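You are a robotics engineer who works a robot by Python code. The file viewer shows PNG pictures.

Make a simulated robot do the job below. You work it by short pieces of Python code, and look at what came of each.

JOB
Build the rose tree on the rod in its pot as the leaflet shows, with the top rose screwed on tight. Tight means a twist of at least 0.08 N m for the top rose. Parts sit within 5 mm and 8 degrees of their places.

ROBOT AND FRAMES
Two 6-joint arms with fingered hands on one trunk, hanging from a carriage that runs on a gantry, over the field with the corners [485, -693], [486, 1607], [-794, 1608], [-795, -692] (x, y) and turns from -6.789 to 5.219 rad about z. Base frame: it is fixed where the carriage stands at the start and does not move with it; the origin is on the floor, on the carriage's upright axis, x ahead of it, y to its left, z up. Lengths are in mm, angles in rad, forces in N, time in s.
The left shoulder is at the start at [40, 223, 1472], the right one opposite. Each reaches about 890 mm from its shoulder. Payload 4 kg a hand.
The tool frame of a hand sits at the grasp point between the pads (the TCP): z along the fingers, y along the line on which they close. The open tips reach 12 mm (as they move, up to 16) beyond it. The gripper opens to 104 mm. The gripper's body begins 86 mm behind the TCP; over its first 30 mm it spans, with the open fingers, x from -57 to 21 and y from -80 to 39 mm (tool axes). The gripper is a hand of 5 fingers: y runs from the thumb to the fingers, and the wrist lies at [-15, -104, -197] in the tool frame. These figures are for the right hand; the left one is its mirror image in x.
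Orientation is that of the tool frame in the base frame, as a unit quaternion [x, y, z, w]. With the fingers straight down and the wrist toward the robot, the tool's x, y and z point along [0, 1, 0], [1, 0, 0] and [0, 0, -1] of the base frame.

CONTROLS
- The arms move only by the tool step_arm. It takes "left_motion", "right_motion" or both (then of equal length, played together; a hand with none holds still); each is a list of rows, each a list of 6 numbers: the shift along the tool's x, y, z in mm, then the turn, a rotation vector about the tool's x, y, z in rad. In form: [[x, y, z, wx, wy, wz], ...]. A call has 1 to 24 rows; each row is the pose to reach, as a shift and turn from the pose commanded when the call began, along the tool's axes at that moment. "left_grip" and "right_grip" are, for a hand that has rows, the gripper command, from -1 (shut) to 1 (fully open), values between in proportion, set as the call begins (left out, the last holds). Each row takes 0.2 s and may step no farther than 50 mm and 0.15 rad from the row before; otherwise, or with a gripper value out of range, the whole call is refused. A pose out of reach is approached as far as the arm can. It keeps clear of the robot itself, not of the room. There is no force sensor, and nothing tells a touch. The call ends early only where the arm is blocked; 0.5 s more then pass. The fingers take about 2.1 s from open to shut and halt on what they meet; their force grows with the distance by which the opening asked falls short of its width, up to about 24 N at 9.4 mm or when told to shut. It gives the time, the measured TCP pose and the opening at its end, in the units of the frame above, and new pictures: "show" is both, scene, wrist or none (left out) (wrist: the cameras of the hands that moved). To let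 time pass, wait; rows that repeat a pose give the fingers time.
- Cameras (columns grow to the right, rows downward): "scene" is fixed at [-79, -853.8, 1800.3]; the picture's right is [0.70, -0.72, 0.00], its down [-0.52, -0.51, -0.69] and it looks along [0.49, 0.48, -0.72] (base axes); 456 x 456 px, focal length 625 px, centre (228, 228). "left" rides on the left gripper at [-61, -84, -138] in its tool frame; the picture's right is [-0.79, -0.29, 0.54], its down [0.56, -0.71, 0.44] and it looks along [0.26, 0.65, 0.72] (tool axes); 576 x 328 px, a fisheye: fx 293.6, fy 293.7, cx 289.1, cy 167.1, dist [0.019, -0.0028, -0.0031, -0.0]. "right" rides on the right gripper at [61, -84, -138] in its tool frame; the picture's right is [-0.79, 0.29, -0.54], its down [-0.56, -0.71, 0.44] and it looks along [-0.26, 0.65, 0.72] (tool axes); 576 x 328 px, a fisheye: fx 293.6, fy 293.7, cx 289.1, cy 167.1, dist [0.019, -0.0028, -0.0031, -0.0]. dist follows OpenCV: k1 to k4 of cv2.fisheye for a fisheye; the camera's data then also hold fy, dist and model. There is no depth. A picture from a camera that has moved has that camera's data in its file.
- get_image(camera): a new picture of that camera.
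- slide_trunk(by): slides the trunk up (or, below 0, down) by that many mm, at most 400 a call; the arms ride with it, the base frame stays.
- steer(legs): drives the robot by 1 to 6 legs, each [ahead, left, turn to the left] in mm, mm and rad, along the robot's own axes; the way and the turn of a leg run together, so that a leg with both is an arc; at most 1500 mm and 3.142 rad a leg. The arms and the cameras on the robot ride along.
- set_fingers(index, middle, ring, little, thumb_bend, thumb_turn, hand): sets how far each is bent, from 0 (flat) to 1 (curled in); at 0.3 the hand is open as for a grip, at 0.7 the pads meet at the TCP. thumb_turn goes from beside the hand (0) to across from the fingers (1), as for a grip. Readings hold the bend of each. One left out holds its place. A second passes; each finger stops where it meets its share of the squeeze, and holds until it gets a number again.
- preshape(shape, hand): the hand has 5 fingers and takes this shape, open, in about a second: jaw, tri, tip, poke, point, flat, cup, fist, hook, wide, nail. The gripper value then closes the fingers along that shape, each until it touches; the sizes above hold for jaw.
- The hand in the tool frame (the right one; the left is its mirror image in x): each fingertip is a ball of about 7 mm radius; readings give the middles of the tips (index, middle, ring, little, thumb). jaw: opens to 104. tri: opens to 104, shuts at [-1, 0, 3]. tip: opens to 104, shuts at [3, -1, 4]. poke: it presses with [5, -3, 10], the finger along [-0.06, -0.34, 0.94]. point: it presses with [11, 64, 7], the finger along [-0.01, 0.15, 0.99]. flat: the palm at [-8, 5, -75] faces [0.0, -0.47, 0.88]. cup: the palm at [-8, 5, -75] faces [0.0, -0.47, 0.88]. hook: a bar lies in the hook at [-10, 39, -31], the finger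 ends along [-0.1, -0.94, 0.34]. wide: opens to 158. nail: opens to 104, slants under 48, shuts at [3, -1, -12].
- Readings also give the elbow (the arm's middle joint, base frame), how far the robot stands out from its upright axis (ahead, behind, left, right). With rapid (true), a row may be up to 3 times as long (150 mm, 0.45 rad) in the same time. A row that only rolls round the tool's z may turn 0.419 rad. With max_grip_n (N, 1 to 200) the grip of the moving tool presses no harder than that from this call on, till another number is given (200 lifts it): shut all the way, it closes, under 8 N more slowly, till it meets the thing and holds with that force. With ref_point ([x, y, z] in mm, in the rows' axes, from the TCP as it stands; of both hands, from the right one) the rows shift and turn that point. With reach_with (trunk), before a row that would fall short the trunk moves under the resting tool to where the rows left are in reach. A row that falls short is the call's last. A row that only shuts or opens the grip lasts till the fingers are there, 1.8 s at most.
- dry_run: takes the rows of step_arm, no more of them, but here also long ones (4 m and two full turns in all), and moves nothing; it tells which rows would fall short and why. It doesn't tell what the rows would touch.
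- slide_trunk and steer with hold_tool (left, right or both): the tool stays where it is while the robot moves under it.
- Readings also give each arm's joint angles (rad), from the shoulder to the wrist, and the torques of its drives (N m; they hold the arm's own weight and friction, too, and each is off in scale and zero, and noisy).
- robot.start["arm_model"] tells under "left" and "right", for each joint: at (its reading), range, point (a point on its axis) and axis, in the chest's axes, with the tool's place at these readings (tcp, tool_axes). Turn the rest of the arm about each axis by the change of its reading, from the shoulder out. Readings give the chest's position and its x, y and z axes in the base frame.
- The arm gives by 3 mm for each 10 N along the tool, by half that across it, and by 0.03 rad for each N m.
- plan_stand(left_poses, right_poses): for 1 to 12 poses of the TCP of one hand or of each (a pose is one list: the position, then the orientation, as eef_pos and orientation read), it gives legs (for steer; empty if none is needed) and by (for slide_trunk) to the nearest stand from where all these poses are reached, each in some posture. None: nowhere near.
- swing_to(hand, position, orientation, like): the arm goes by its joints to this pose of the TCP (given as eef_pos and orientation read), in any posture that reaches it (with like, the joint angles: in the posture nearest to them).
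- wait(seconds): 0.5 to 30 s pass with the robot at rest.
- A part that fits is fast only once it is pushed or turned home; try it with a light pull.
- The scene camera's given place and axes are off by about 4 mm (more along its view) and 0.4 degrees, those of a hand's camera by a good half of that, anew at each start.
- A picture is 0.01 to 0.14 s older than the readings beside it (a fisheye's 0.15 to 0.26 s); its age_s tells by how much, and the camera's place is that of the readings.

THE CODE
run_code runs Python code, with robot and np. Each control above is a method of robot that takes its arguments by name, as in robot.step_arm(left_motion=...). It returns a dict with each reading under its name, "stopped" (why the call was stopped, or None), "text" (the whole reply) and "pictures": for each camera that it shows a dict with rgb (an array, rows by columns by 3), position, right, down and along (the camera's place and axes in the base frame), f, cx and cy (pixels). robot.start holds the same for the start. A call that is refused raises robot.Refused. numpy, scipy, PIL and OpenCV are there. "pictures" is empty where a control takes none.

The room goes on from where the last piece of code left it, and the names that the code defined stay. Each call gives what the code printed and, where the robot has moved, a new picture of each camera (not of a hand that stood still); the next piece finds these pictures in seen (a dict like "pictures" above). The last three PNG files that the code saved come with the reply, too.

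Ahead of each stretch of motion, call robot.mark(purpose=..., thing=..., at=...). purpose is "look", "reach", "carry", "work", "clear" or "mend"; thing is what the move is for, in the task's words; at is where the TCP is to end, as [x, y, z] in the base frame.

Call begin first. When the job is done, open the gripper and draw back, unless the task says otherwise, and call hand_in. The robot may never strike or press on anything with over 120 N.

Request:
begin()

```text
The code runs in /workdir/runs/start0.
time: 0.0
left_eef_pos: [639.2, -2.4, 945.3]
left_orientation: [0.707, 0.707, 0.001, 0.0]
left_gripper_width: 103.7
left_shape: jaw
left_bend: [0.3, 0.3, 0.3, 0.3, 0.3, 0.98]
left_fingertips: [[-11.2, 58.0, 3.2], [9.9, 60.0, 3.9], [30.8, 58.9, -0.1], [55.1, 55.2, -17.9], [0.6, -58.4, 2.0]]
left_joint angles: [0.578, -0.267, 0.0, 0.876, 2.78, 0.84, -2.913]
left_joint torques: [21.8, -6.28, 0.99, 6.32, 1.05, -0.49, 0.24]
left_elbow: [246.1, 131.1, 1211.4]
right_eef_pos: [346.5, -440.2, 1016.0]
right_orientation: [0.708, 0.707, 0.001, 0.0]
right_gripper_width: 103.7
right_shape: jaw
right_bend: [0.3, 0.3, 0.3, 0.3, 0.3, 0.98]
right_fingertips: [[11.3, 58.1, 3.7], [-9.6, 59.0, 3.6], [-31.1, 59.6, 0.2], [-55.2, 56.0, -18.9], [-0.6, -59.1, 1.0]]
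right_joint angles: [-0.723, 1.061, 0.0, 2.089, 0.3, -0.641, 0.81]
right_joint torques: [2.49, 10.94, 0.01, 4.41, -1.08, 0.55, -0.05]
right_elbow: [-48.7, -525.0, 1326.3]
trunk travel left (down, up): [-645.0, 155.0]
robot x, y, heading: [-1.3, -0.2, -0.003]
stands out: [715.0, 120.0, 291.0, 603.0]
chest position: [0.7, 0.4, 1471.7]
chest axes: [[1.0, 0.0, 0.0], [0.0, 1.0, 0.0], [0.0, 0.0, 1.0]]
at 0 s; pictures: scene, right, left
```

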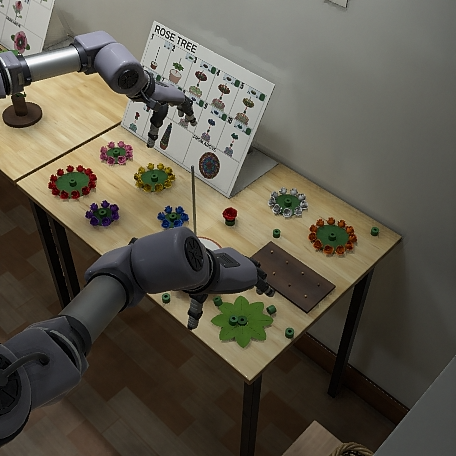

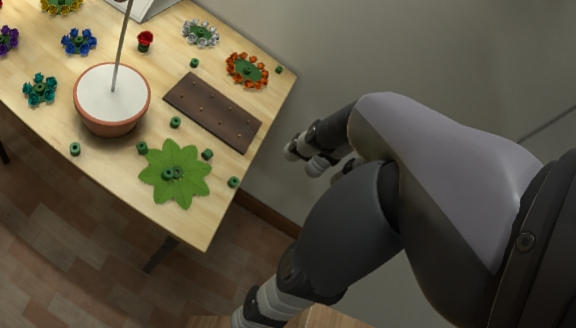

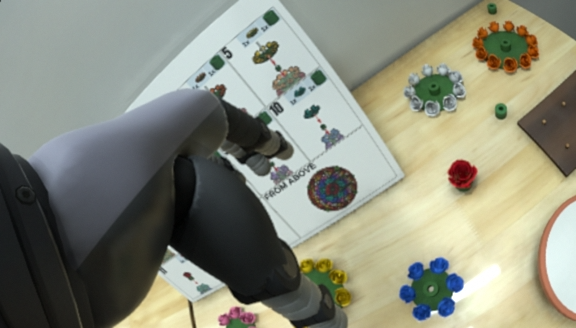

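```python
from PIL import Image
import cv2, os
print(os.getcwd())
print(robot.start.keys())
pics = robot.start['pictures']
for k,v in pics.items():
    print(k, {a:(b if a!='rgb' else b.shape) for a,b in v.items()})
def crop(rgb, box, s, name):
    im = Image.fromarray(rgb).crop(box)
    im = im.resize((int(im.width*s), int(im.height*s)), Image.BICUBIC)
    im.save(name)
crop(pics['scene']['rgb'], (110,10,290,210), 5.5, 'a.png')
crop(pics['scene']['rgb'], (10,120,410,390), 3.5, 'b.png')
crop(pics['left']['rgb'], (120,0,420,328), 3.5, 'c.png')
print(robot.start['arm_model'])
```

```text
/workdir/runs/start0
dict_keys(['stopped', 'text', 'time', 'left_eef_pos', 'left_orientation', 'left_gripper_width', 'left_shape', 'left_bend', 'left_fingertips', 'left_joint angles', 'left_joint torques', 'left_elbow', 'right_eef_pos', 'right_orientation', 'right_gripper_width', 'right_shape', 'right_bend', 'right_fingertips', 'right_joint angles', 'right_joint torques', 'right_elbow', 'trunk travel left (down, up)', 'robot x, y, heading', 'stands out', 'chest position', 'chest axes', 'pictures', 'arm_model'])
scene {'position': array([ -79. , -853.8, 1800.3]), 'right': array([ 0.6986, -0.7155,  0.    ]), 'down': array([-0.5184, -0.5062, -0.6892]), 'along': array([ 0.4932,  0.4815, -0.7246]), 'f': 625.3, 'cx': 228.0, 'cy': 228.0, 'age_s': 0.061, 'rgb': (456, 456, 3)}
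right {'position': array([ 262.8, -379.7, 1154.1]), 'right': array([ 0.2894, -0.7886,  0.5425]), 'down': array([-0.7054, -0.5588, -0.4362]), 'along': array([ 0.6471, -0.2564, -0.718 ]), 'f': 293.6, 'cx': 289.1, 'cy': 167.1, 'fy': 293.7, 'dist': array([ 0.019 , -0.0028, -0.0031, -0.    ]), 'model': 'fisheye', 'age_s': 0.248, 'rgb': (328, 576, 3)}
left {'position': array([ 555.9,  -63.9, 1082.3]), 'right': array([-0.2894, -0.7891, -0.5419]), 'down': array([-0.7062,  0.5582, -0.4356]), 'along': array([ 0.6462,  0.2567, -0.7187]), 'f': 293.6, 'cx': 289.1, 'cy': 167.1, 'fy': 293.7, 'dist': array([ 0.019 , -0.0028, -0.0031, -0.    ]), 'model': 'fisheye', 'age_s': 0.224, 'rgb': (328, 576, 3)}
{'left': {'at': [0.57788, -0.26738, 0.0, 0.87616, 2.77996, 0.83915, -2.91261], 'range': [[-1.15192, 2.96706], [-0.40143, 2.56563], [0.0, 0.0], [0.03491, 2.51327], [-2.86234, 2.86234], [-2.00713, 2.00713], [-3.00197, 3.00197]], 'point': [[40.0, 152.4, 0.0], [40.0, 223.0, 0.0], [94.4, 195.7, -83.4], [246.7, 132.1, -261.4], [339.6, 109.2, -300.4], [534.3, 12.7, -329.4], [567.4, 12.7, -373.4]], 'axis': [[0.0, -1.0, 0.0], [0.8376, 0.0, 0.5463], [0.0, 0.0, 0.0], [-0.1443, -0.9645, 0.2213], [-0.9808, 0.1691, 0.0974], [0.1815, 0.9739, 0.1363], [-0.6018, 0.0004, 0.7986]], 'slides': [False, False, False, False, False, False, False], 'tcp': [638.7, -2.3, -526.7], 'tool_axes': [[0.0002, 1.0, -0.0003], [1.0, -0.0002, 0.0], [0.0, -0.0003, -1.0]]}, 'right': {'at': [-0.72204, 1.06099, 0.0, 2.08916, 0.2995, -0.63984, 0.80896], 'range': [[-1.15192, 2.96706], [-0.40143, 2.56563], [0.0, 0.0], [0.03491, 2.51327], [-2.86234, 2.86234], [-2.00713, 2.00713], [-3.00197, 3.00197]], 'point': [[40.0, -152.3, 0.0], [40.0, -223.0, 0.0], [6.7, -313.1, -37.8], [-48.3, -523.3, -146.0], [34.7, -503.5, -204.4], [241.4, -455.9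, -259.6], [274.5, -455.9, -303.5]], 'axis': [[0.0, -1.0, 0.0], [-0.7504, 0.0, 0.6609], [0.0, 0.0, 0.0], [0.5769, -0.4881, 0.655], [0.8117, 0.4325, -0.3926], [0.5782, -0.69, 0.4353], [0.6018, 0.0005, -0.7986]], 'slides': [False, False, False, False, False, False, False], 'tcp': [345.8, -440.8, -456.8], 'tool_axes': [[-0.0005, 1.0, 0.0003], [1.0, 0.0005, 0.0], [0.0, 0.0003, -1.0]]}}
at 0 s; pictures: a.png, b.png, c.png
```

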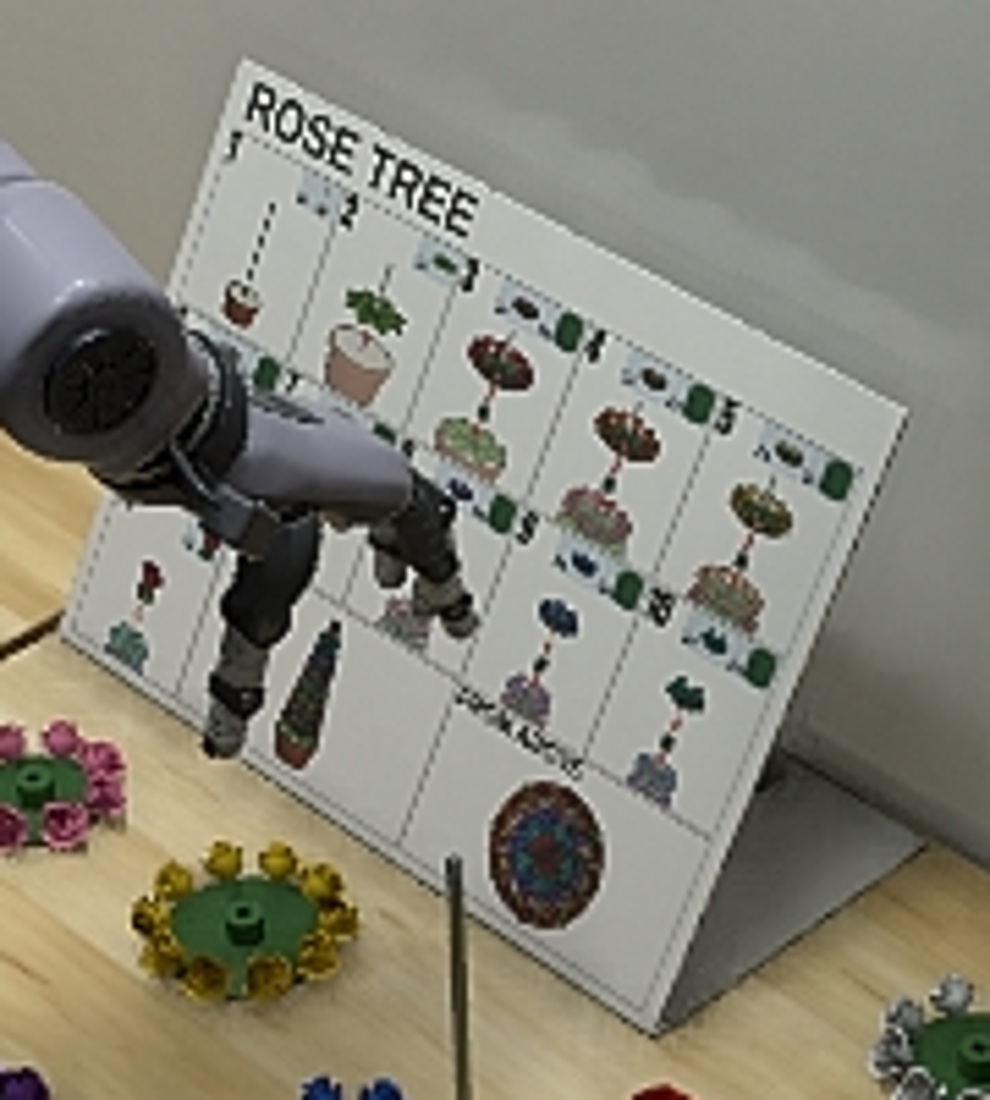

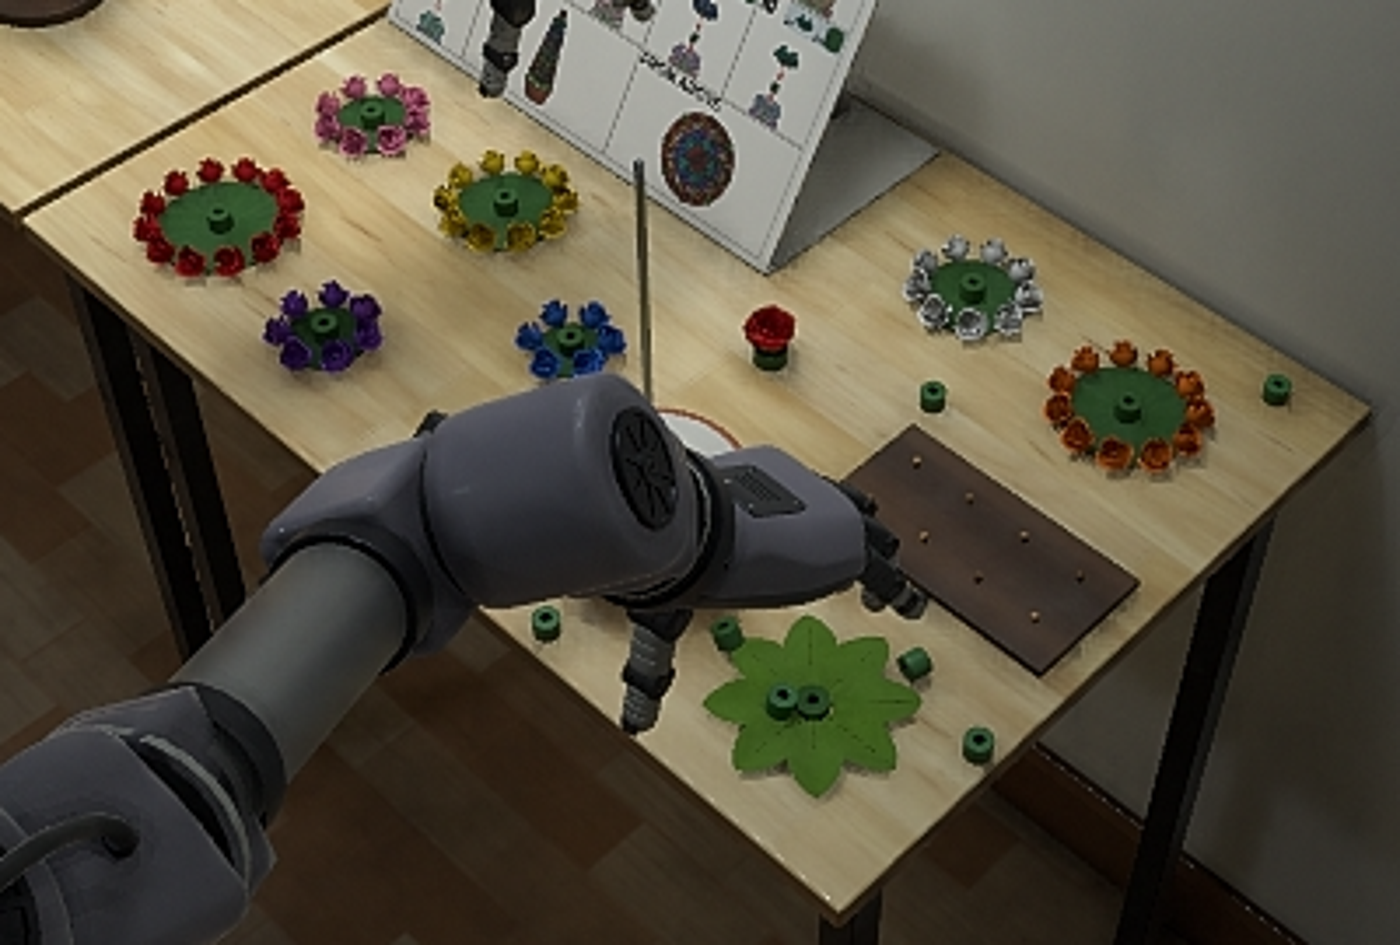

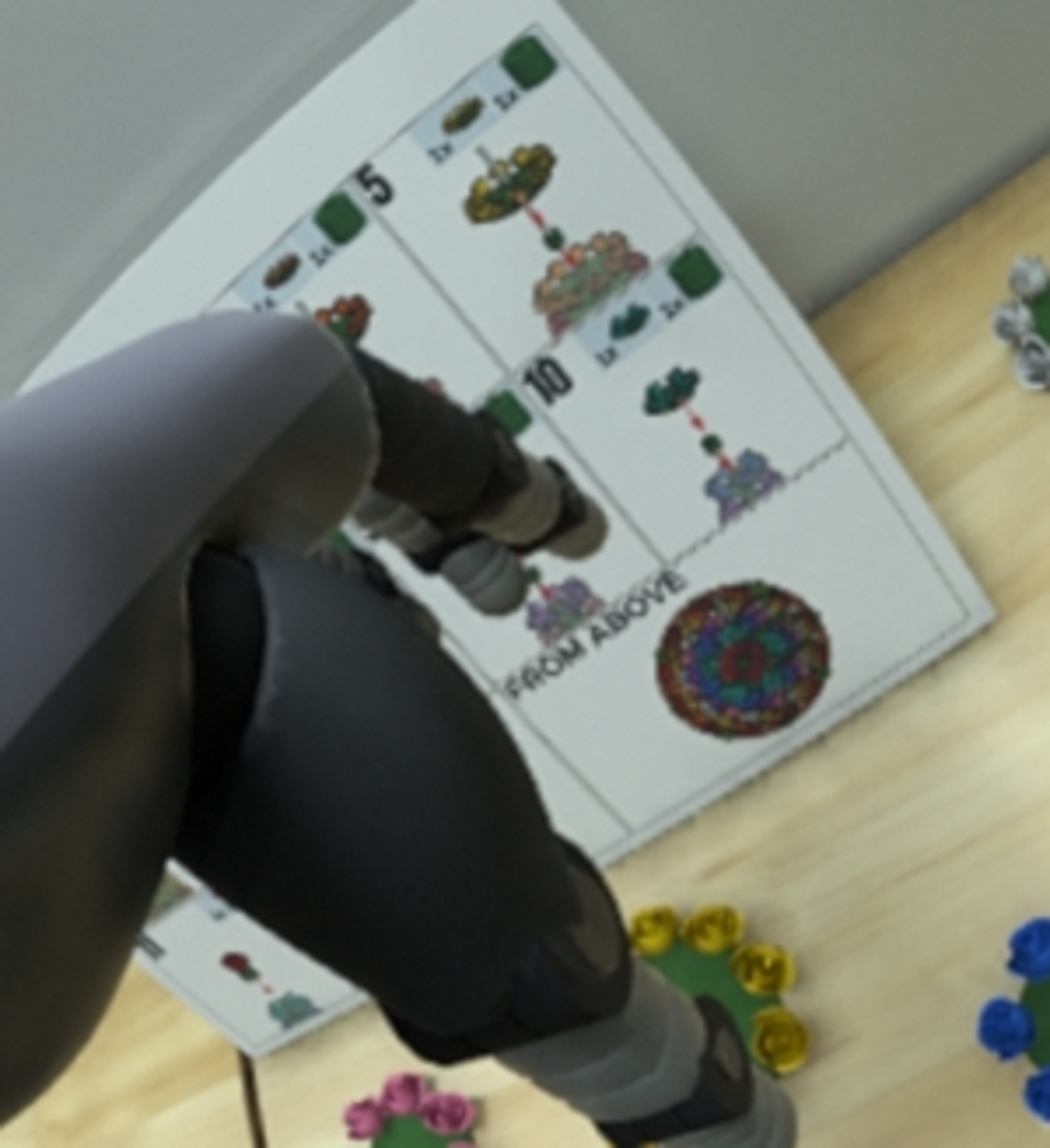

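```python
from scipy.spatial.transform import Rotation as Rot
def ray(cam, u, v):
    if cam.get('model')=='fisheye':
        x=(u-cam['cx'])/cam['f']; y=(v-cam['cy'])/cam['fy']
        td=np.hypot(x,y); th=td; k=cam['dist']
        for _ in range(10):
            th = td/(1+k[0]*th**2+k[1]*th**4+k[2]*th**6+k[3]*th**8)
        s=np.sin(th)/td if td>1e-9 else 1
        d=np.array([x*s,y*s,np.cos(th)])
    else:
        d=np.array([(u-cam['cx'])/cam['f'],(v-cam['cy'])/cam['f'],1.0])
    w=d[0]*np.array(cam['right'])+d[1]*np.array(cam['down'])+d[2]*np.array(cam['along'])
    return w/np.linalg.norm(w)
def proj(cam, P):
    P=np.atleast_2d(np.asarray(P,float))-np.array(cam['position'])
    x=P@np.array(cam['right']); y=P@np.array(cam['down']); z=P@np.array(cam['along'])
    if cam.get('model')=='fisheye':
        r=np.hypot(x,y); th=np.arctan2(r,z); k=cam['dist']
        td=th*(1+k[0]*th**2+k[1]*th**4+k[2]*th**6+k[3]*th**8)
        s=td/np.maximum(r,1e-9)
        out=np.stack([cam['cx']+cam['f']*x*s, cam['cy']+cam['fy']*y*s],1)
    else:
        out=np.stack([cam['cx']+cam['f']*x/z, cam['cy']+cam['f']*y/z],1)
    return out[0] if len(out)==1 else out
def onz(cam,u,v,z):
    d=ray(cam,u,v); p=np.array(cam['position']); return p+d*(z-p[2])/d[2]
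def tri(obs):
    A=np.zeros((3,3)); b=np.zeros(3)
    for cam,u,v in obs:
        d=ray(cam,u,v); M=np.eye(3)-np.outer(d,d); A+=M; b+=M@np.array(cam['position'])
    P=np.linalg.solve(A,b)
    res=[np.round(proj(cam,P)-[u,v],1) for cam,u,v in obs]
    return P,res
from PIL import ImageDraw
def crop(rgb, box, s, name, grid=10, pts=None):
    box=[int(round(b)) for b in box]
    im = Image.fromarray(rgb).crop(box)
    im = im.resize((int(im.width*s), int(im.height*s)), Image.BICUBIC)
    d=ImageDraw.Draw(im)
    if grid:
        for u in range((box[0]//grid+1)*grid, box[2], grid):
            X=(u+0.5-box[0])*s; d.line([X,0,X,8],fill=(255,255,0)); d.text((X-8,9),str(u),fill=(255,255,0))
        for v in range((box[1]//grid+1)*grid, box[3], grid):
            Y=(v+0.5-box[1])*s; d.line([0,Y,8,Y],fill=(255,255,0)); d.text((10,Y-5),str(v),fill=(255,255,0))
    if pts is not None:
        for u,v in np.atleast_2d(pts):
            X=(u+0.5-box[0])*s; Y=(v+0.5-box[1])*s
            d.ellipse([X-1.5,Y-1.5,X+1.5,Y+1.5],fill=(255,0,255))
    if name: im.save(name)
    return im
np.set_printoptions(precision=2, suppress=True, linewidth=160)
P0=pics
crop(pics['right']['rgb'], (0,0,300,260), 4.5, 'a.png', 20)
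crop(pics['left']['rgb'], (380,0,576,328), 4, 'b.png', 20)
crop(pics['scene']['rgb'], (150,190,410,380), 5.5, 'c.png', 20)
```

```text
at 0 s; pictures: a.png, b.png, c.png
```

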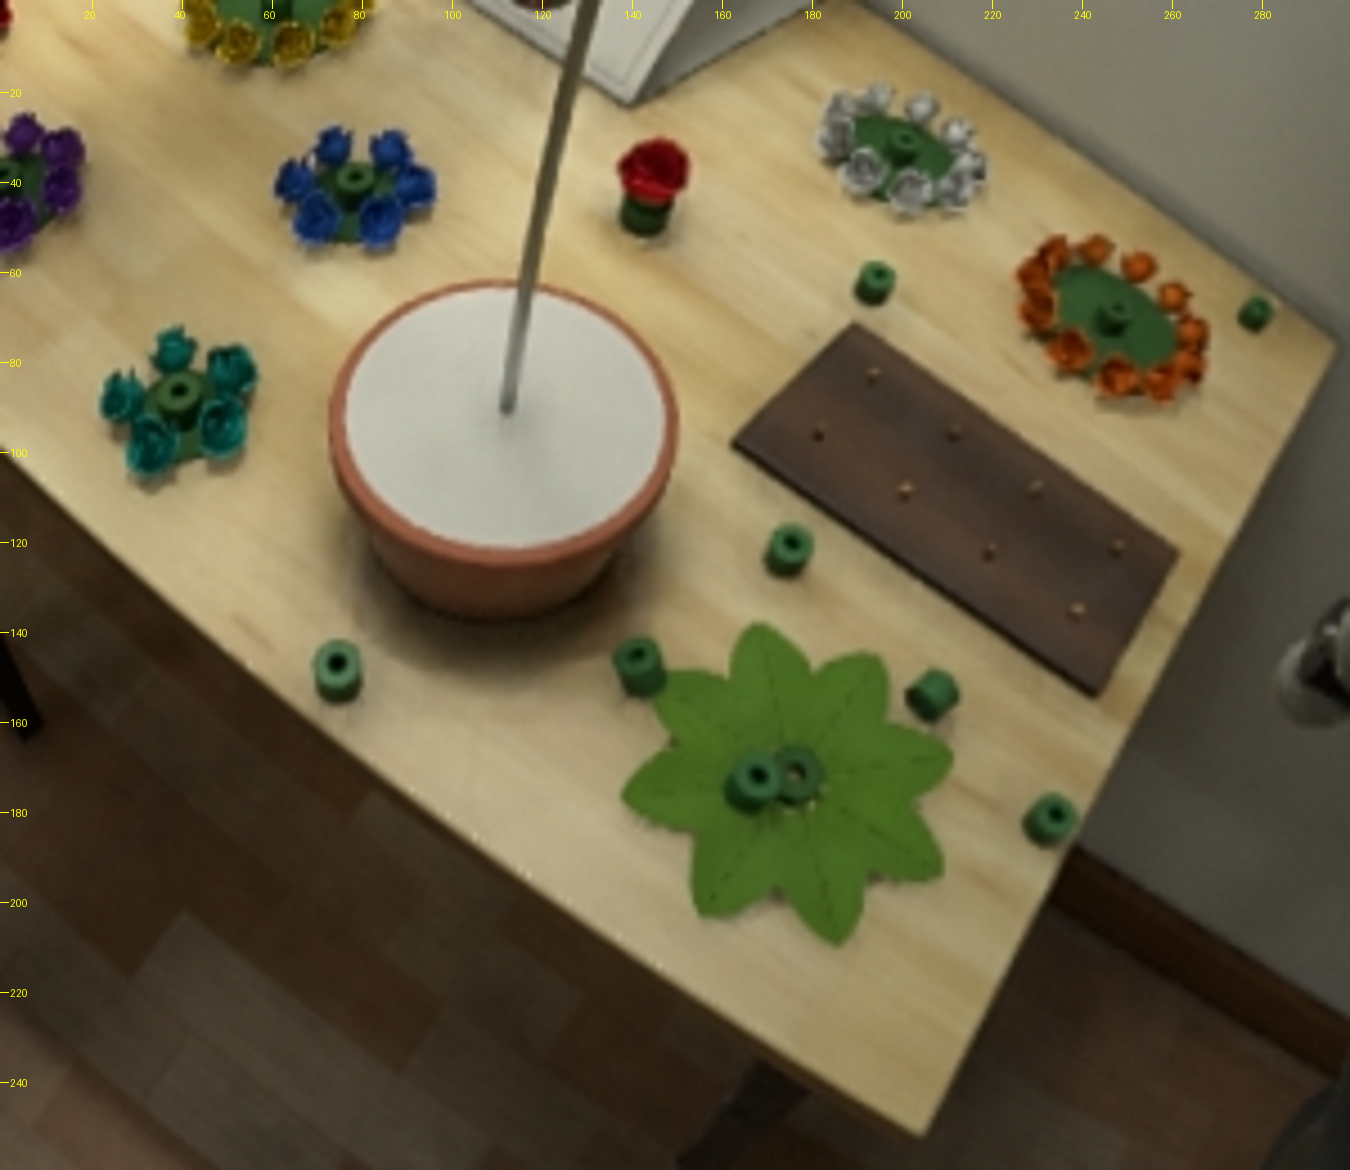

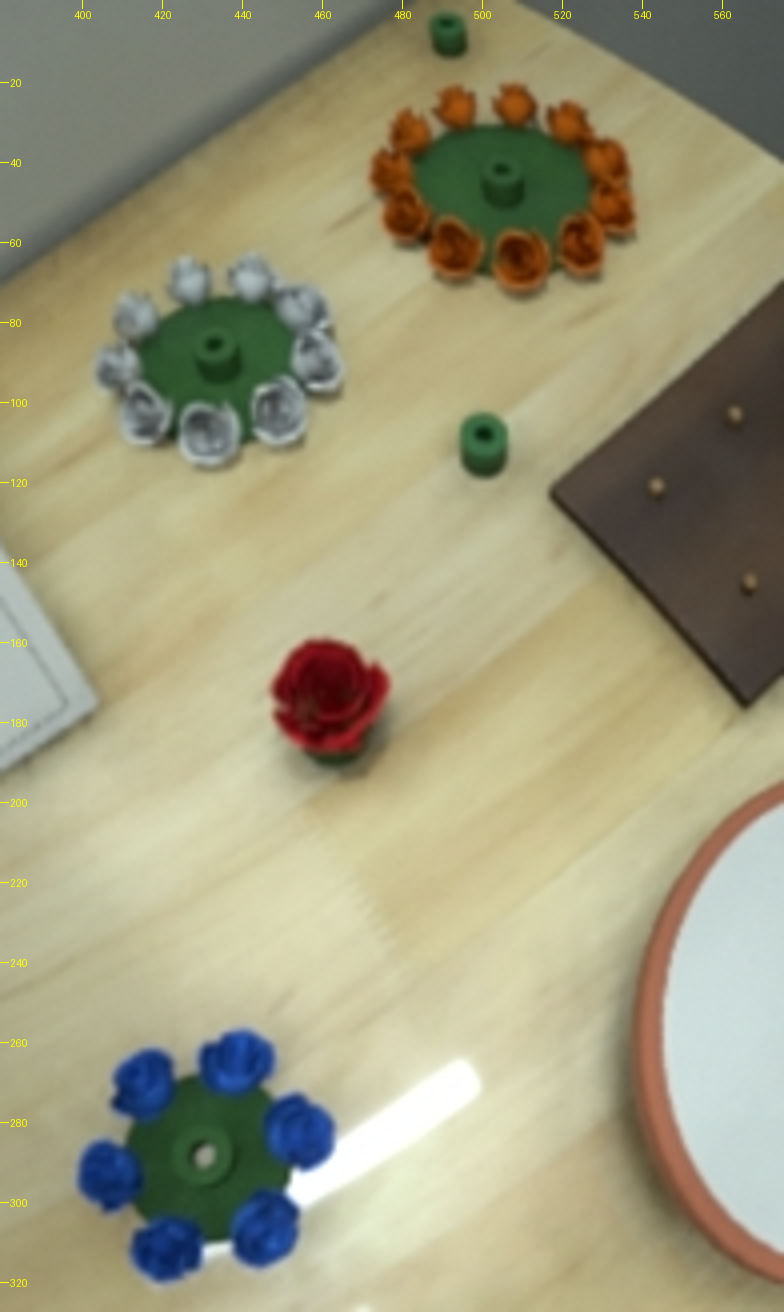

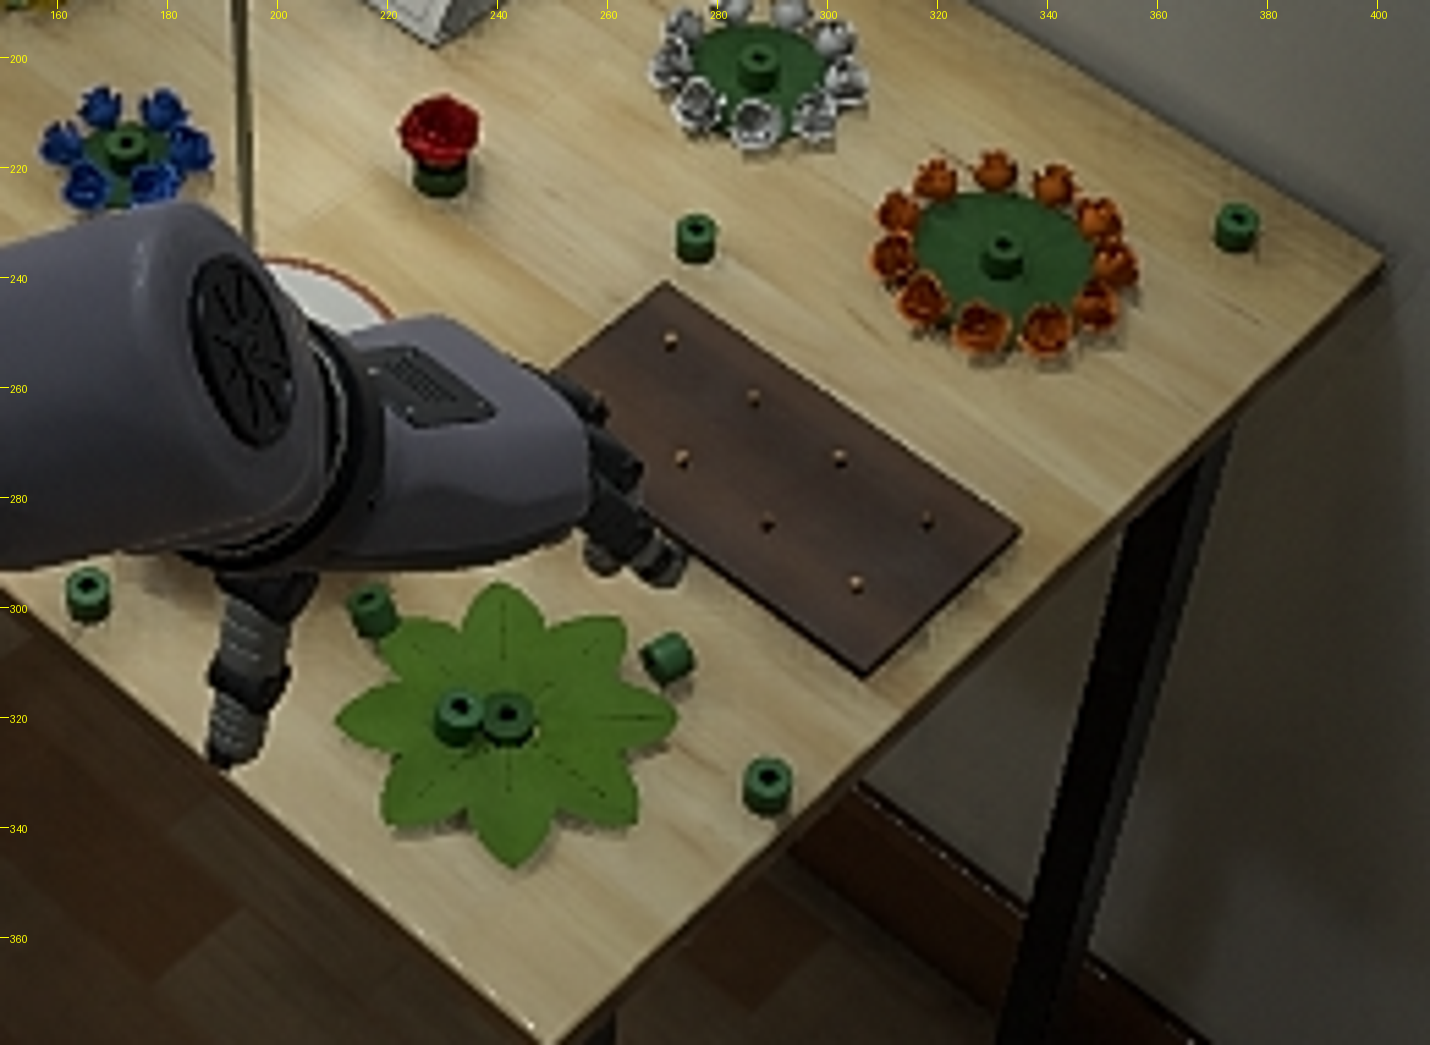

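```python
def grab(camname, n=1):
    acc=None
    for i in range(n):
        r=robot.get_image(camera=camname); c=r['pictures'][camname]
        acc=c['rgb'].astype(float) if acc is None else acc+c['rgb']
    c=dict(c); c['rgb']=(acc/n).round().astype(np.uint8); return c
S0=grab('scene',6); R0=grab('right',6); L0=grab('left',6)
r=robot.get_image(camera='scene'); print(r.keys(), r.get('time'))
S,R,L=S0,R0,L0
obs={
'sp_far':[(S,374.5,228.3),(R,278.6,67.4),(L,491.3,4.7)],
'sp_mid':[(S,276,230.7),(R,194.3,60.2),(L,500.3,107.7)],
'white':[(S,287.5,199.5),(R,200.7,30.3),(L,432.7,85.3)],
'orange':[(S,332,234),(R,247.5,68),(L,504.8,42)],
'blue':[(S,172.4,215.5),(R,78.3,38.7),(L,430.3,288)],
'boardc1':[(S,270.5,240.7),(R,189.3,71.2),(L,517.3,122.5)],
'pin1':[(S,271.4,251.4),(R,193.4,82.4),(L,543.5,120.7)],
'pin2':[(S,286.4,261.8),(R,211.5,95.6),(L,563,102.7)],
'leafletc':[(S,228.3,198),(R,139,22.8),(L,403.7,176)],
'sp_near':[(S,165.3,295.5),(R,74.4,146.7)],
'sp_tip':[(S,216.3,298.3),(R,141,145)],
'sp_leaf':[(S,233,318),(R,167.8,171.7)],
'leafhub':[(S,241.7,319.3),(R,176,171.4)],
'sp_edge':[(S,289,330.7),(R,234,180.4)],
'sp_lie':[(S,271,309),(R,206.5,153.5)],
'tablec1':[(S,401,237),(R,296.5,76)],
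'tablec2':[(S,249.5,380),(R,204.5,251.5)],
'rose':[(S,229.5,212.5),(R,144.7,36.5),(L,461.7,172.5)],
}
for k,o in obs.items():
    P,res=tri(o); print(k,P,res)
crop(S['rgb'], (30,120,250,270), 6, 'a.png', 20)
crop(S['rgb'], (120,15,280,205), 6.5, 'b.png', 20)
crop(R['rgb'], (120,105,250,215), 9, 'c.png', 10)
```

```text
dict_keys(['stopped', 'text', 'taken', 'pictures']) None
sp_far [ 886.1  -397.47  744.08] [array([ 2.3, -1.7]), array([-0.8, -1.3]), array([3.2, 3.1])]
sp_mid [ 722.53 -240.91  743.68] [array([ 4.1, -1.6]), array([-2. , -1.5]), array([3.7, 5.5])]
white [ 814.92 -194.82  748.71] [array([ 3.4, -1.2]), array([-2. , -1.9]), array([3.8, 3.8])]
orange [ 804.31 -338.69  744.35] [array([ 3.3, -2.1]), array([-1.8, -1.1]), array([3.7, 3.6])]
blue [590.38 -35.14 739.96] [array([ 6.1, -0.3]), array([-2.4, -0.7]), array([-0.7,  8.6])]
boardc1 [ 696.31 -248.13  734.14] [array([ 4.3, -1.3]), array([-2.4, -1.4]), array([3.3, 4.9])]
pin1 [ 670.93 -273.93  740.  ] [array([ 4.7, -2. ]), array([-2.2, -1. ]), array([3.6, 6.3])]
pin2 [ 671.25 -318.34  739.42] [array([ 4.7, -1.9]), array([-2.2, -1.3]), array([3.8, 6.1])]
leafletc [729.88 -80.58 735.48] [array([ 4.5, -1.1]), array([-2.1, -1.6]), array([2.8, 5.8])]
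sp_near [ 396.94 -221.53  784.31] [array([ 3.9, -2.1]), array([-5.3,  3.7])]
sp_tip [ 462.44 -296.42  783.37] [array([ 1.6, -2.5]), array([-2. ,  3.7])]
sp_leaf [ 458.14 -348.75  771.1 ] [array([ 1.9, -2.6]), array([-2.3,  3.8])]
leafhub [ 473.62 -357.63  758.96] [array([ 1.6, -2.4]), array([-1.9,  3.3])]
sp_edge [ 520.57 -442.54  756.77] [array([ 1.3, -2.5]), array([-1.5,  3.2])]
sp_lie [ 533.97 -381.72  757.71] [array([ 1. , -2.3]), array([-1.2,  2.9])]
tablec1 [ 903.91 -452.88  740.39] [array([-0.1, -1.2]), array([-0.1,  1.1])]
tablec2 [ 397.36 -454.92  733.66] [array([ 3.2, -2.8]), array([-3.4,  4.1])]
rose [ 676.74 -136.43  761.78] [array([ 4.7, -1.2]), array([-2.2, -1.6]), array([2.9, 7. ])]
at 0 s; pictures: a.png, b.png, c.png
```

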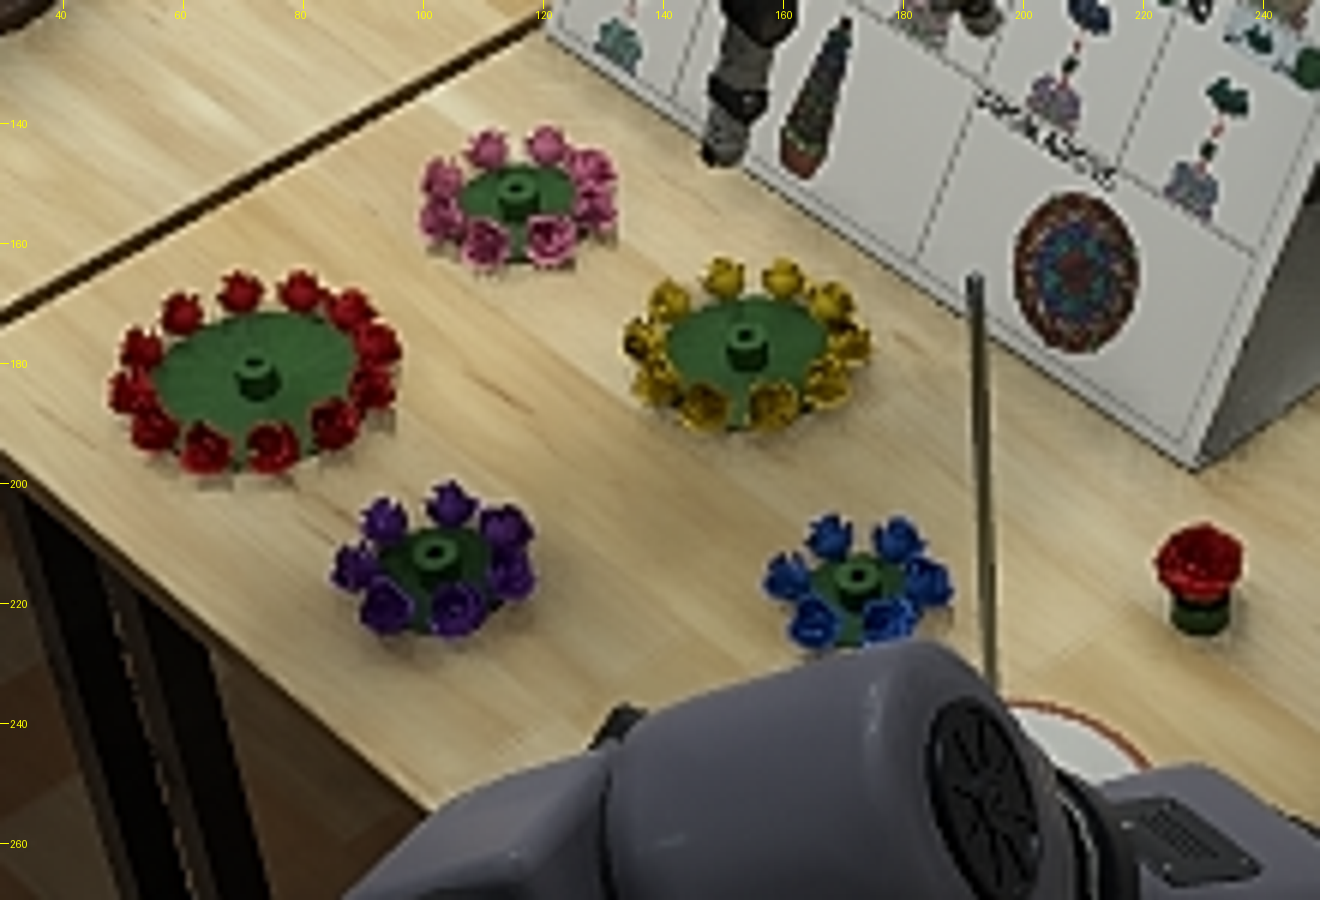

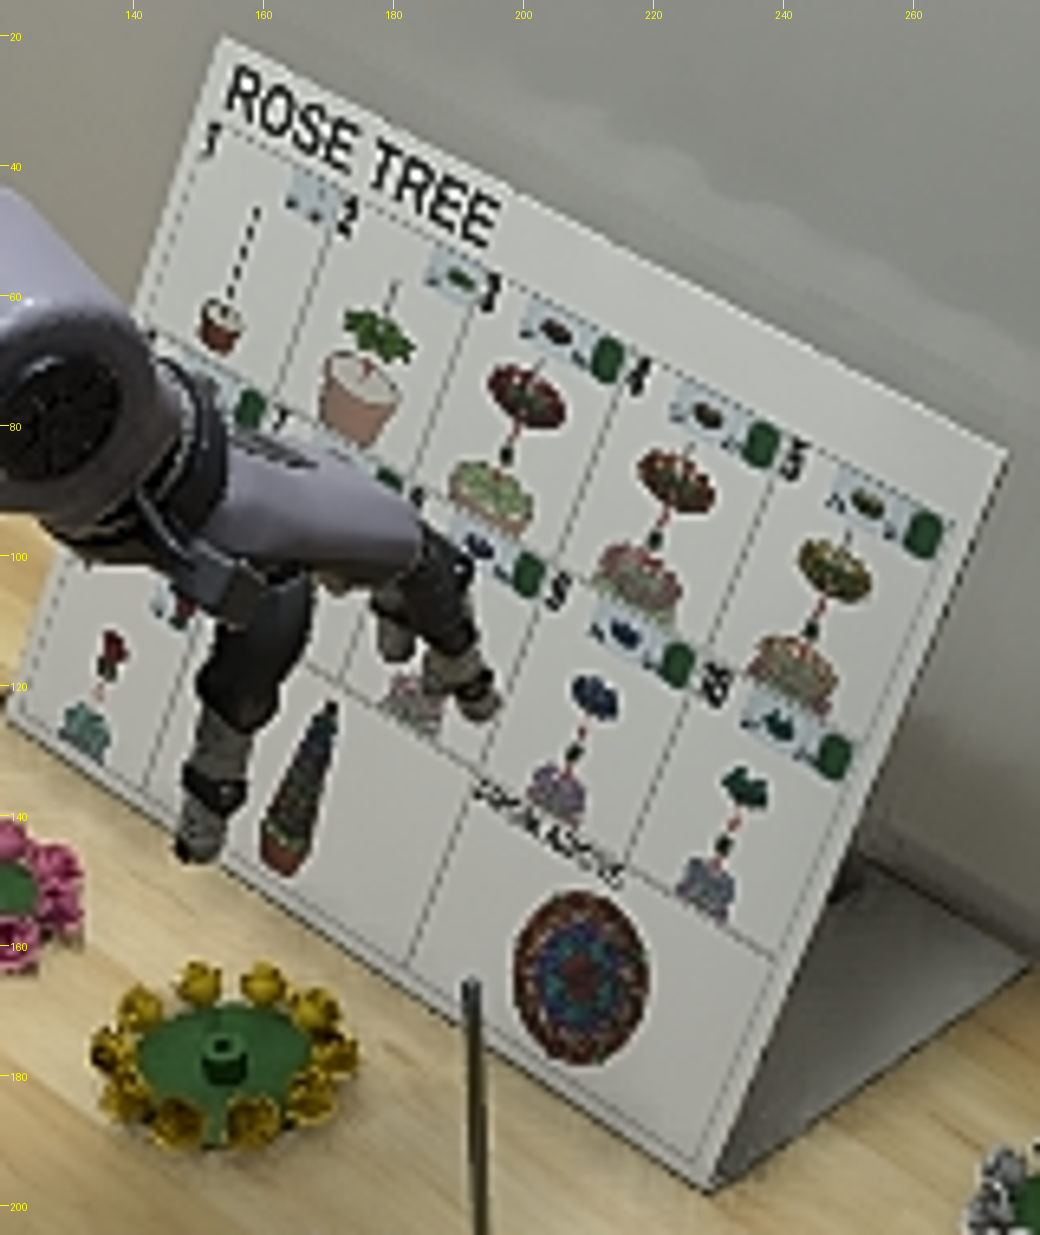

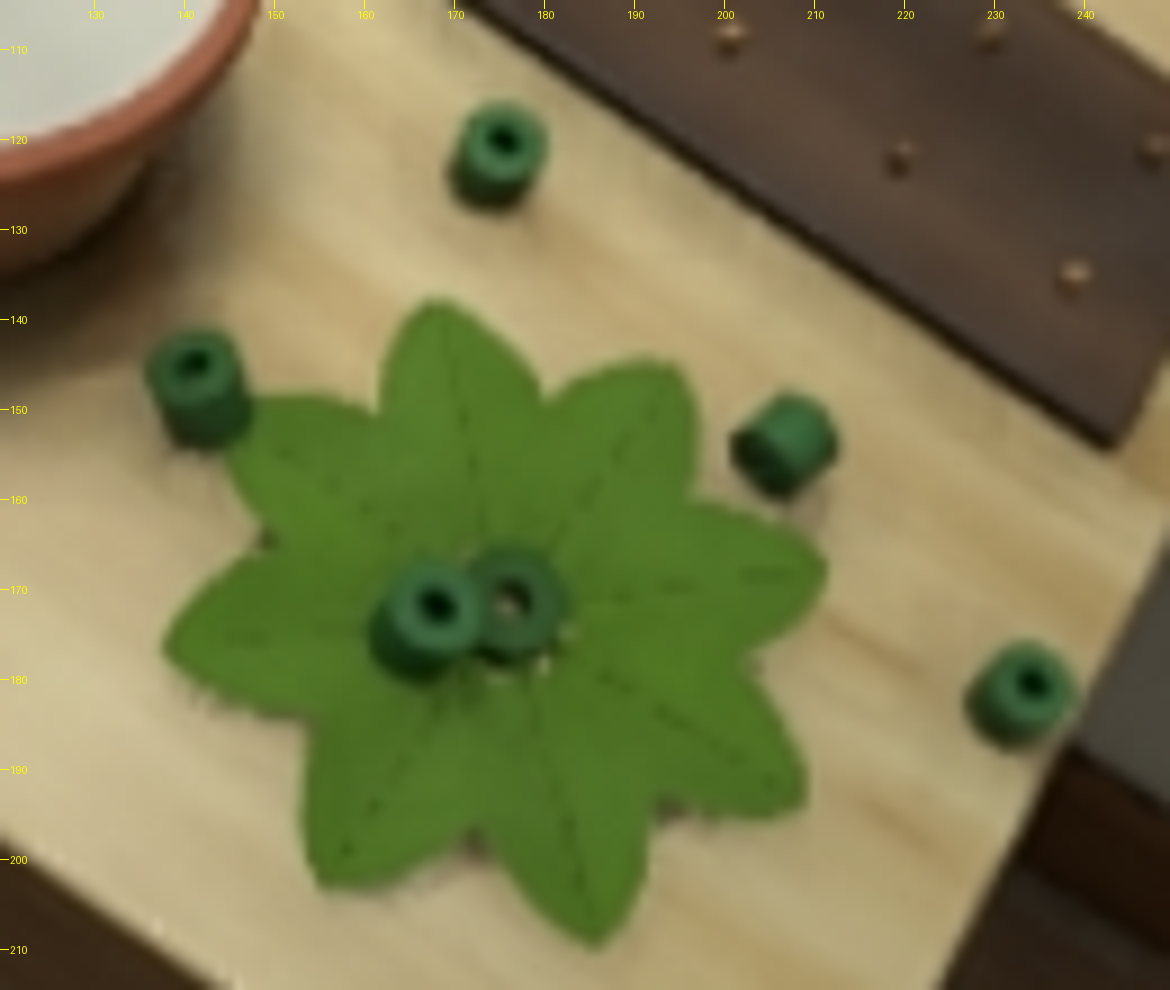

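```python
L0=grab('left',12); L=L0
crop(L['rgb'], (295,150,375,225), 13, 'a.png', 10)
crop(L['rgb'], (170,0,345,160), 6.5, 'b.png', 20)
from scipy.optimize import least_squares
def adj(cam,d):
    # d: 3 shift (camera axes), 3 rotvec (camera axes)
    M=np.stack([cam['right'],cam['down'],cam['along']],1)
    U,_,Vt=np.linalg.svd(M); M=U@Vt
    M2=M@Rot.from_rotvec(d[3:6]).as_matrix()
    c=dict(cam); c['position']=np.array(cam['position'])+M@d[:3]; c['right'],c['down'],c['along']=M2.T
    return c
names=list(obs.keys()); cid={id(S):0}
def cidx(c): return 0 if c.get('model')!='fisheye' else (1 if c['position'][1]<-200 else 2)
X0=np.array([tri(obs[k])[0] for k in names])
def f(x):
    D=x[:18].reshape(3,6); X=x[18:].reshape(-1,3); r=[]
    for i,k in enumerate(names):
        w=0.2 if k in('rose','sp_lie') else 1
        for c,u,v in obs[k]:
            r+=list(w*(proj(adj(c,D[cidx(c)]),X[i])-[u+.5,v+.5])/0.4)
    r+=list(D[0,:3]/[3,3,6])+list(D[0,3:]/0.006)
    for j in (1,2): r+=list(D[j,:3]/2)+list(D[j,3:]/0.0035)
    zs=[X[names.index(k),2] for k in ('sp_far','sp_mid','sp_near','sp_edge')]
    r+=list((zs-np.mean(zs))/0.5)
    zs=[X[names.index(k),2] for k in ('tablec1','tablec2','leafletc')]
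    r+=list((zs-np.mean(zs))/1.5)
    return np.array(r)
sol=least_squares(f,np.r_[np.zeros(18),X0.ravel()],x_scale='jac')
D=sol.x[:18].reshape(3,6); print(D[:,:3],np.degrees(D[:,3:]), np.sqrt(np.mean(sol.fun**2)))
for k,p in zip(names,sol.x[18:].reshape(-1,3)): print(k,p)
```

```text
[[ 2.58 -0.17  4.21]
 [ 0.79  0.23 -1.2 ]
 [-0.2   1.21  0.68]] [[-0.    0.69 -0.38]
 [-0.12  0.09 -0.01]
 [-0.09 -0.11  0.16]] 0.49956262161823545
sp_far [ 903.38 -406.56  732.38]
sp_mid [ 735.28 -246.03  732.2 ]
white [ 833.39 -198.39  733.55]
orange [ 819.29 -346.15  732.59]
blue [597.87 -37.71 732.65]
boardc1 [ 707.69 -253.24  722.56]
pin1 [ 681.61 -279.73  729.84]
pin2 [ 681.8  -325.02  729.56]
leafletc [745.76 -80.53 719.27]
sp_near [ 425.45 -203.98  732.32]
sp_tip [ 496.21 -286.54  733.45]
sp_leaf [ 483.06 -348.1   736.23]
leafhub [ 498.61 -357.97  724.83]
sp_edge [ 542.66 -449.08  732.32]
sp_lie [ 561.96 -383.81  725.07]
tablec1 [ 939.43 -460.55  718.65]
tablec2 [ 409.9  -462.58  718.1 ]
rose [ 688.43 -139.09  750.09]
at 0 s; pictures: a.png, b.png
```

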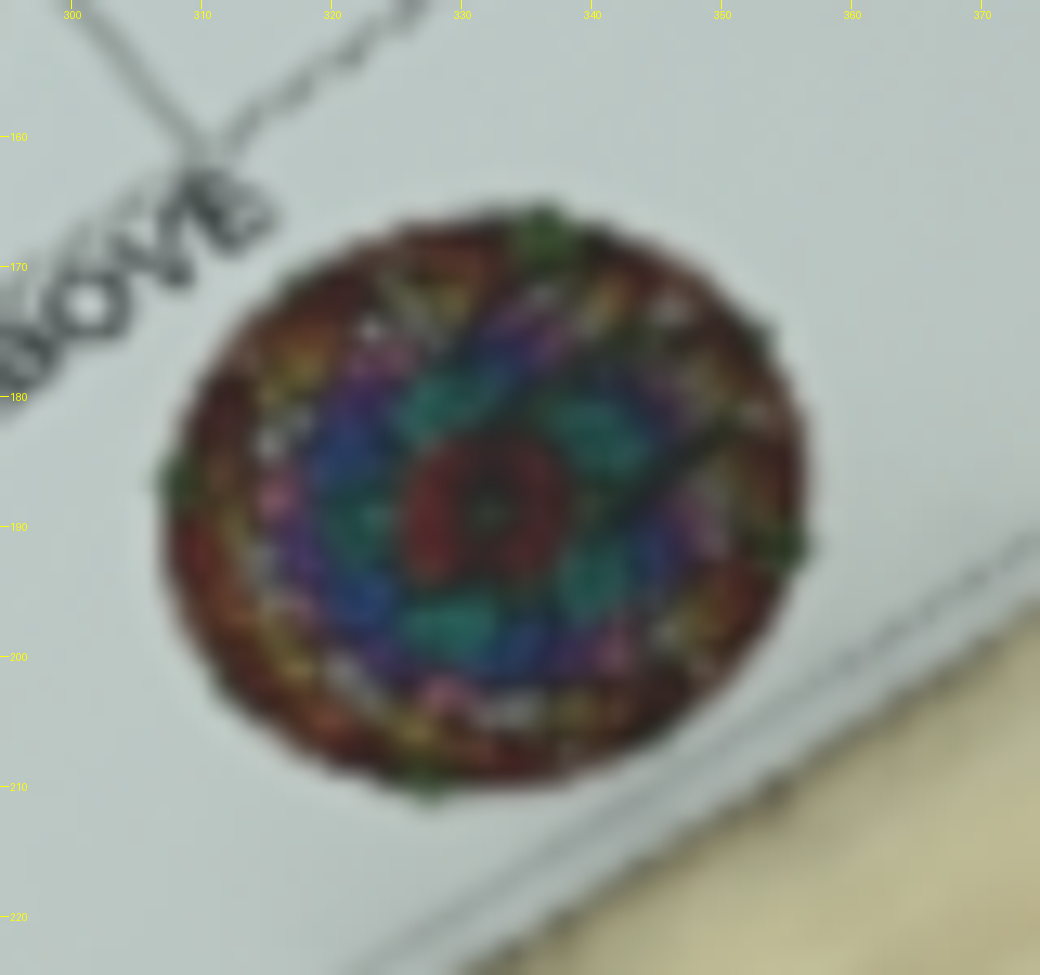

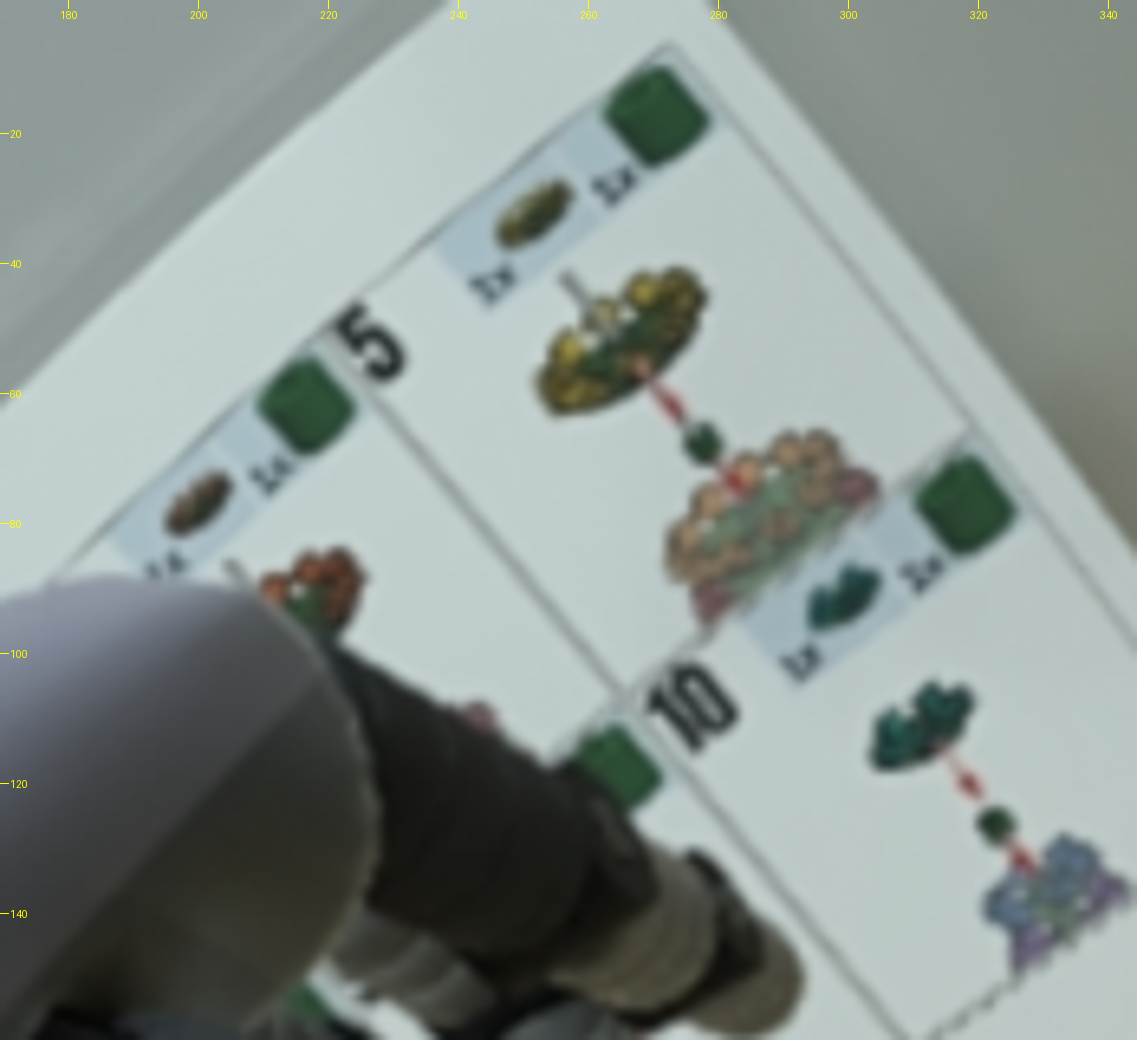

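```python
Sc,Rc,Lc=adj(S,D[0]),adj(R,D[1]),adj(L,D[2])
def oz(c,u,v,z): return onz(c,u+.5,v+.5,z)
for k,(u,v) in dict(red=(71.7,180),pink=(115.5,150.7),yellow=(153.5,175.5),purple=(102,211.4),blue=(172.4,215.5)).items():
    print(k, oz(Sc,u,v,733))
print('teal',oz(Rc,39.2,86.2,733),'sp8',oz(Rc,175.3,120,732.3))
# rod: base in right cam, line in scene
for z in (770,780,790,800,810):
    p=oz(Rc,112,90.5,z); print(z,p,proj(Sc,p)-.5, proj(Sc,p+[0,0,100])-.5,proj(Sc,p+[0,0,250])-.5,proj(Sc,p+[0,0,280])-.5, proj(Rc,p+[0,0,150])-.5)
def circ(c,r,n=48):
    a=np.linspace(0,2*np.pi,n,endpoint=False); return np.array(c)+np.stack([r*np.cos(a),r*np.sin(a),0*a],1)
# pot rim fit
rimR=[(72.7,95),(150,94),(110,61.8),(112,125.3),(83,72.5),(140,72.5)]
rimL=[(537.5,255),(575,194.5),(575,319),(545,225),(545,290)]
def fr(x):
    r=[]
    for c,pts in ((Rc,rimR),(Lc,rimL)):
        for u,v in pts: r.append(np.linalg.norm(oz(c,u,v,x[2])[:2]-x[:2])-x[3])
    r.append(np.linalg.norm(oz(Sc,200,236.3,x[2])[:2]-x[:2])-x[3])
    return r
s=least_squares(fr,[520,-170,800,60]); print(s.x,s.fun)
# ring diameters
for k,a,b in (('red',(47.5,184),(96.5,178)),('yellow',(133,177),(174.5,177)),('pink',(99,152),(132.5,152)),('purple',(84.5,214),(118.5,212)),('blue',(156.5,215),(188,217)),('orange',(307.5,237),(356.5,238)),('white',(267.5,202),(307.5,204)),('rose',(222,213),(236.5,213)),('leaf',(210,320),(272.7,320))):
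    print(k,np.linalg.norm(oz(Sc,*a,735)-oz(Sc,*b,735)))
crop(Lc['rgb'], (390,245,475,328), 12, 'a.png', 10, proj(Lc,np.r_[circ([597.87,-37.71,732.65],8.5,16),circ([597.87,-37.71,732.65],3.5,8),circ([597.87,-37.71,720],26,24)])-.5)
crop(Rc['rgb'], (10,15,165,165), 7, 'b.png', 10)
```

```text
red [503.58 234.48 733.  ]
pink [654.21 247.1  733.  ]
yellow [660.17 101.76 733.  ]
purple [487.77  91.71 733.  ]
blue [597.41 -38.06 733.  ]
teal [467.33 -73.37 733.  ] sp8 [ 577.67 -303.64  732.3 ]
770 [ 523.95 -197.04  770.  ] [196.06 257.4 ] [194.93 225.5 ] [192.98 170.25] [192.55 157.95] [127.03  14.56]
780 [ 517.16 -201.79  780.  ] [195.2  257.24] [194.02 225.  ] [191.96 169.09] [191.5  156.63] [127.67  12.03]
790 [ 510.36 -206.54  790.  ] [194.33 257.07] [193.08 224.49] [190.91 167.91] [190.43 155.28] [128.36   9.34]
800 [ 503.56 -211.29  800.  ] [193.44 256.9 ] [192.13 223.97] [189.85 166.7 ] [189.34 153.9 ] [129.11   6.45]
810 [ 496.77 -216.05  810.  ] [192.54 256.72] [191.16 223.44] [188.75 165.46] [188.22 152.49] [129.93   3.36]
[ 520.61 -199.82  773.77   63.76] [ 0.57 -0.51  0.62  0.35 -0.91  0.74  0.62 -0.61 -0.35 -0.1  -0.28 -0.14]
red 121.06993960338912
yellow 104.94403303785269
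pink 88.11532009729665
purple 80.36913649338608
blue 75.56475269663052
orange 113.53268383597728
white 97.50015027347948
rose 34.77959886742821
leaf 129.0052581022035
at 0 s; pictures: a.png, b.png
```

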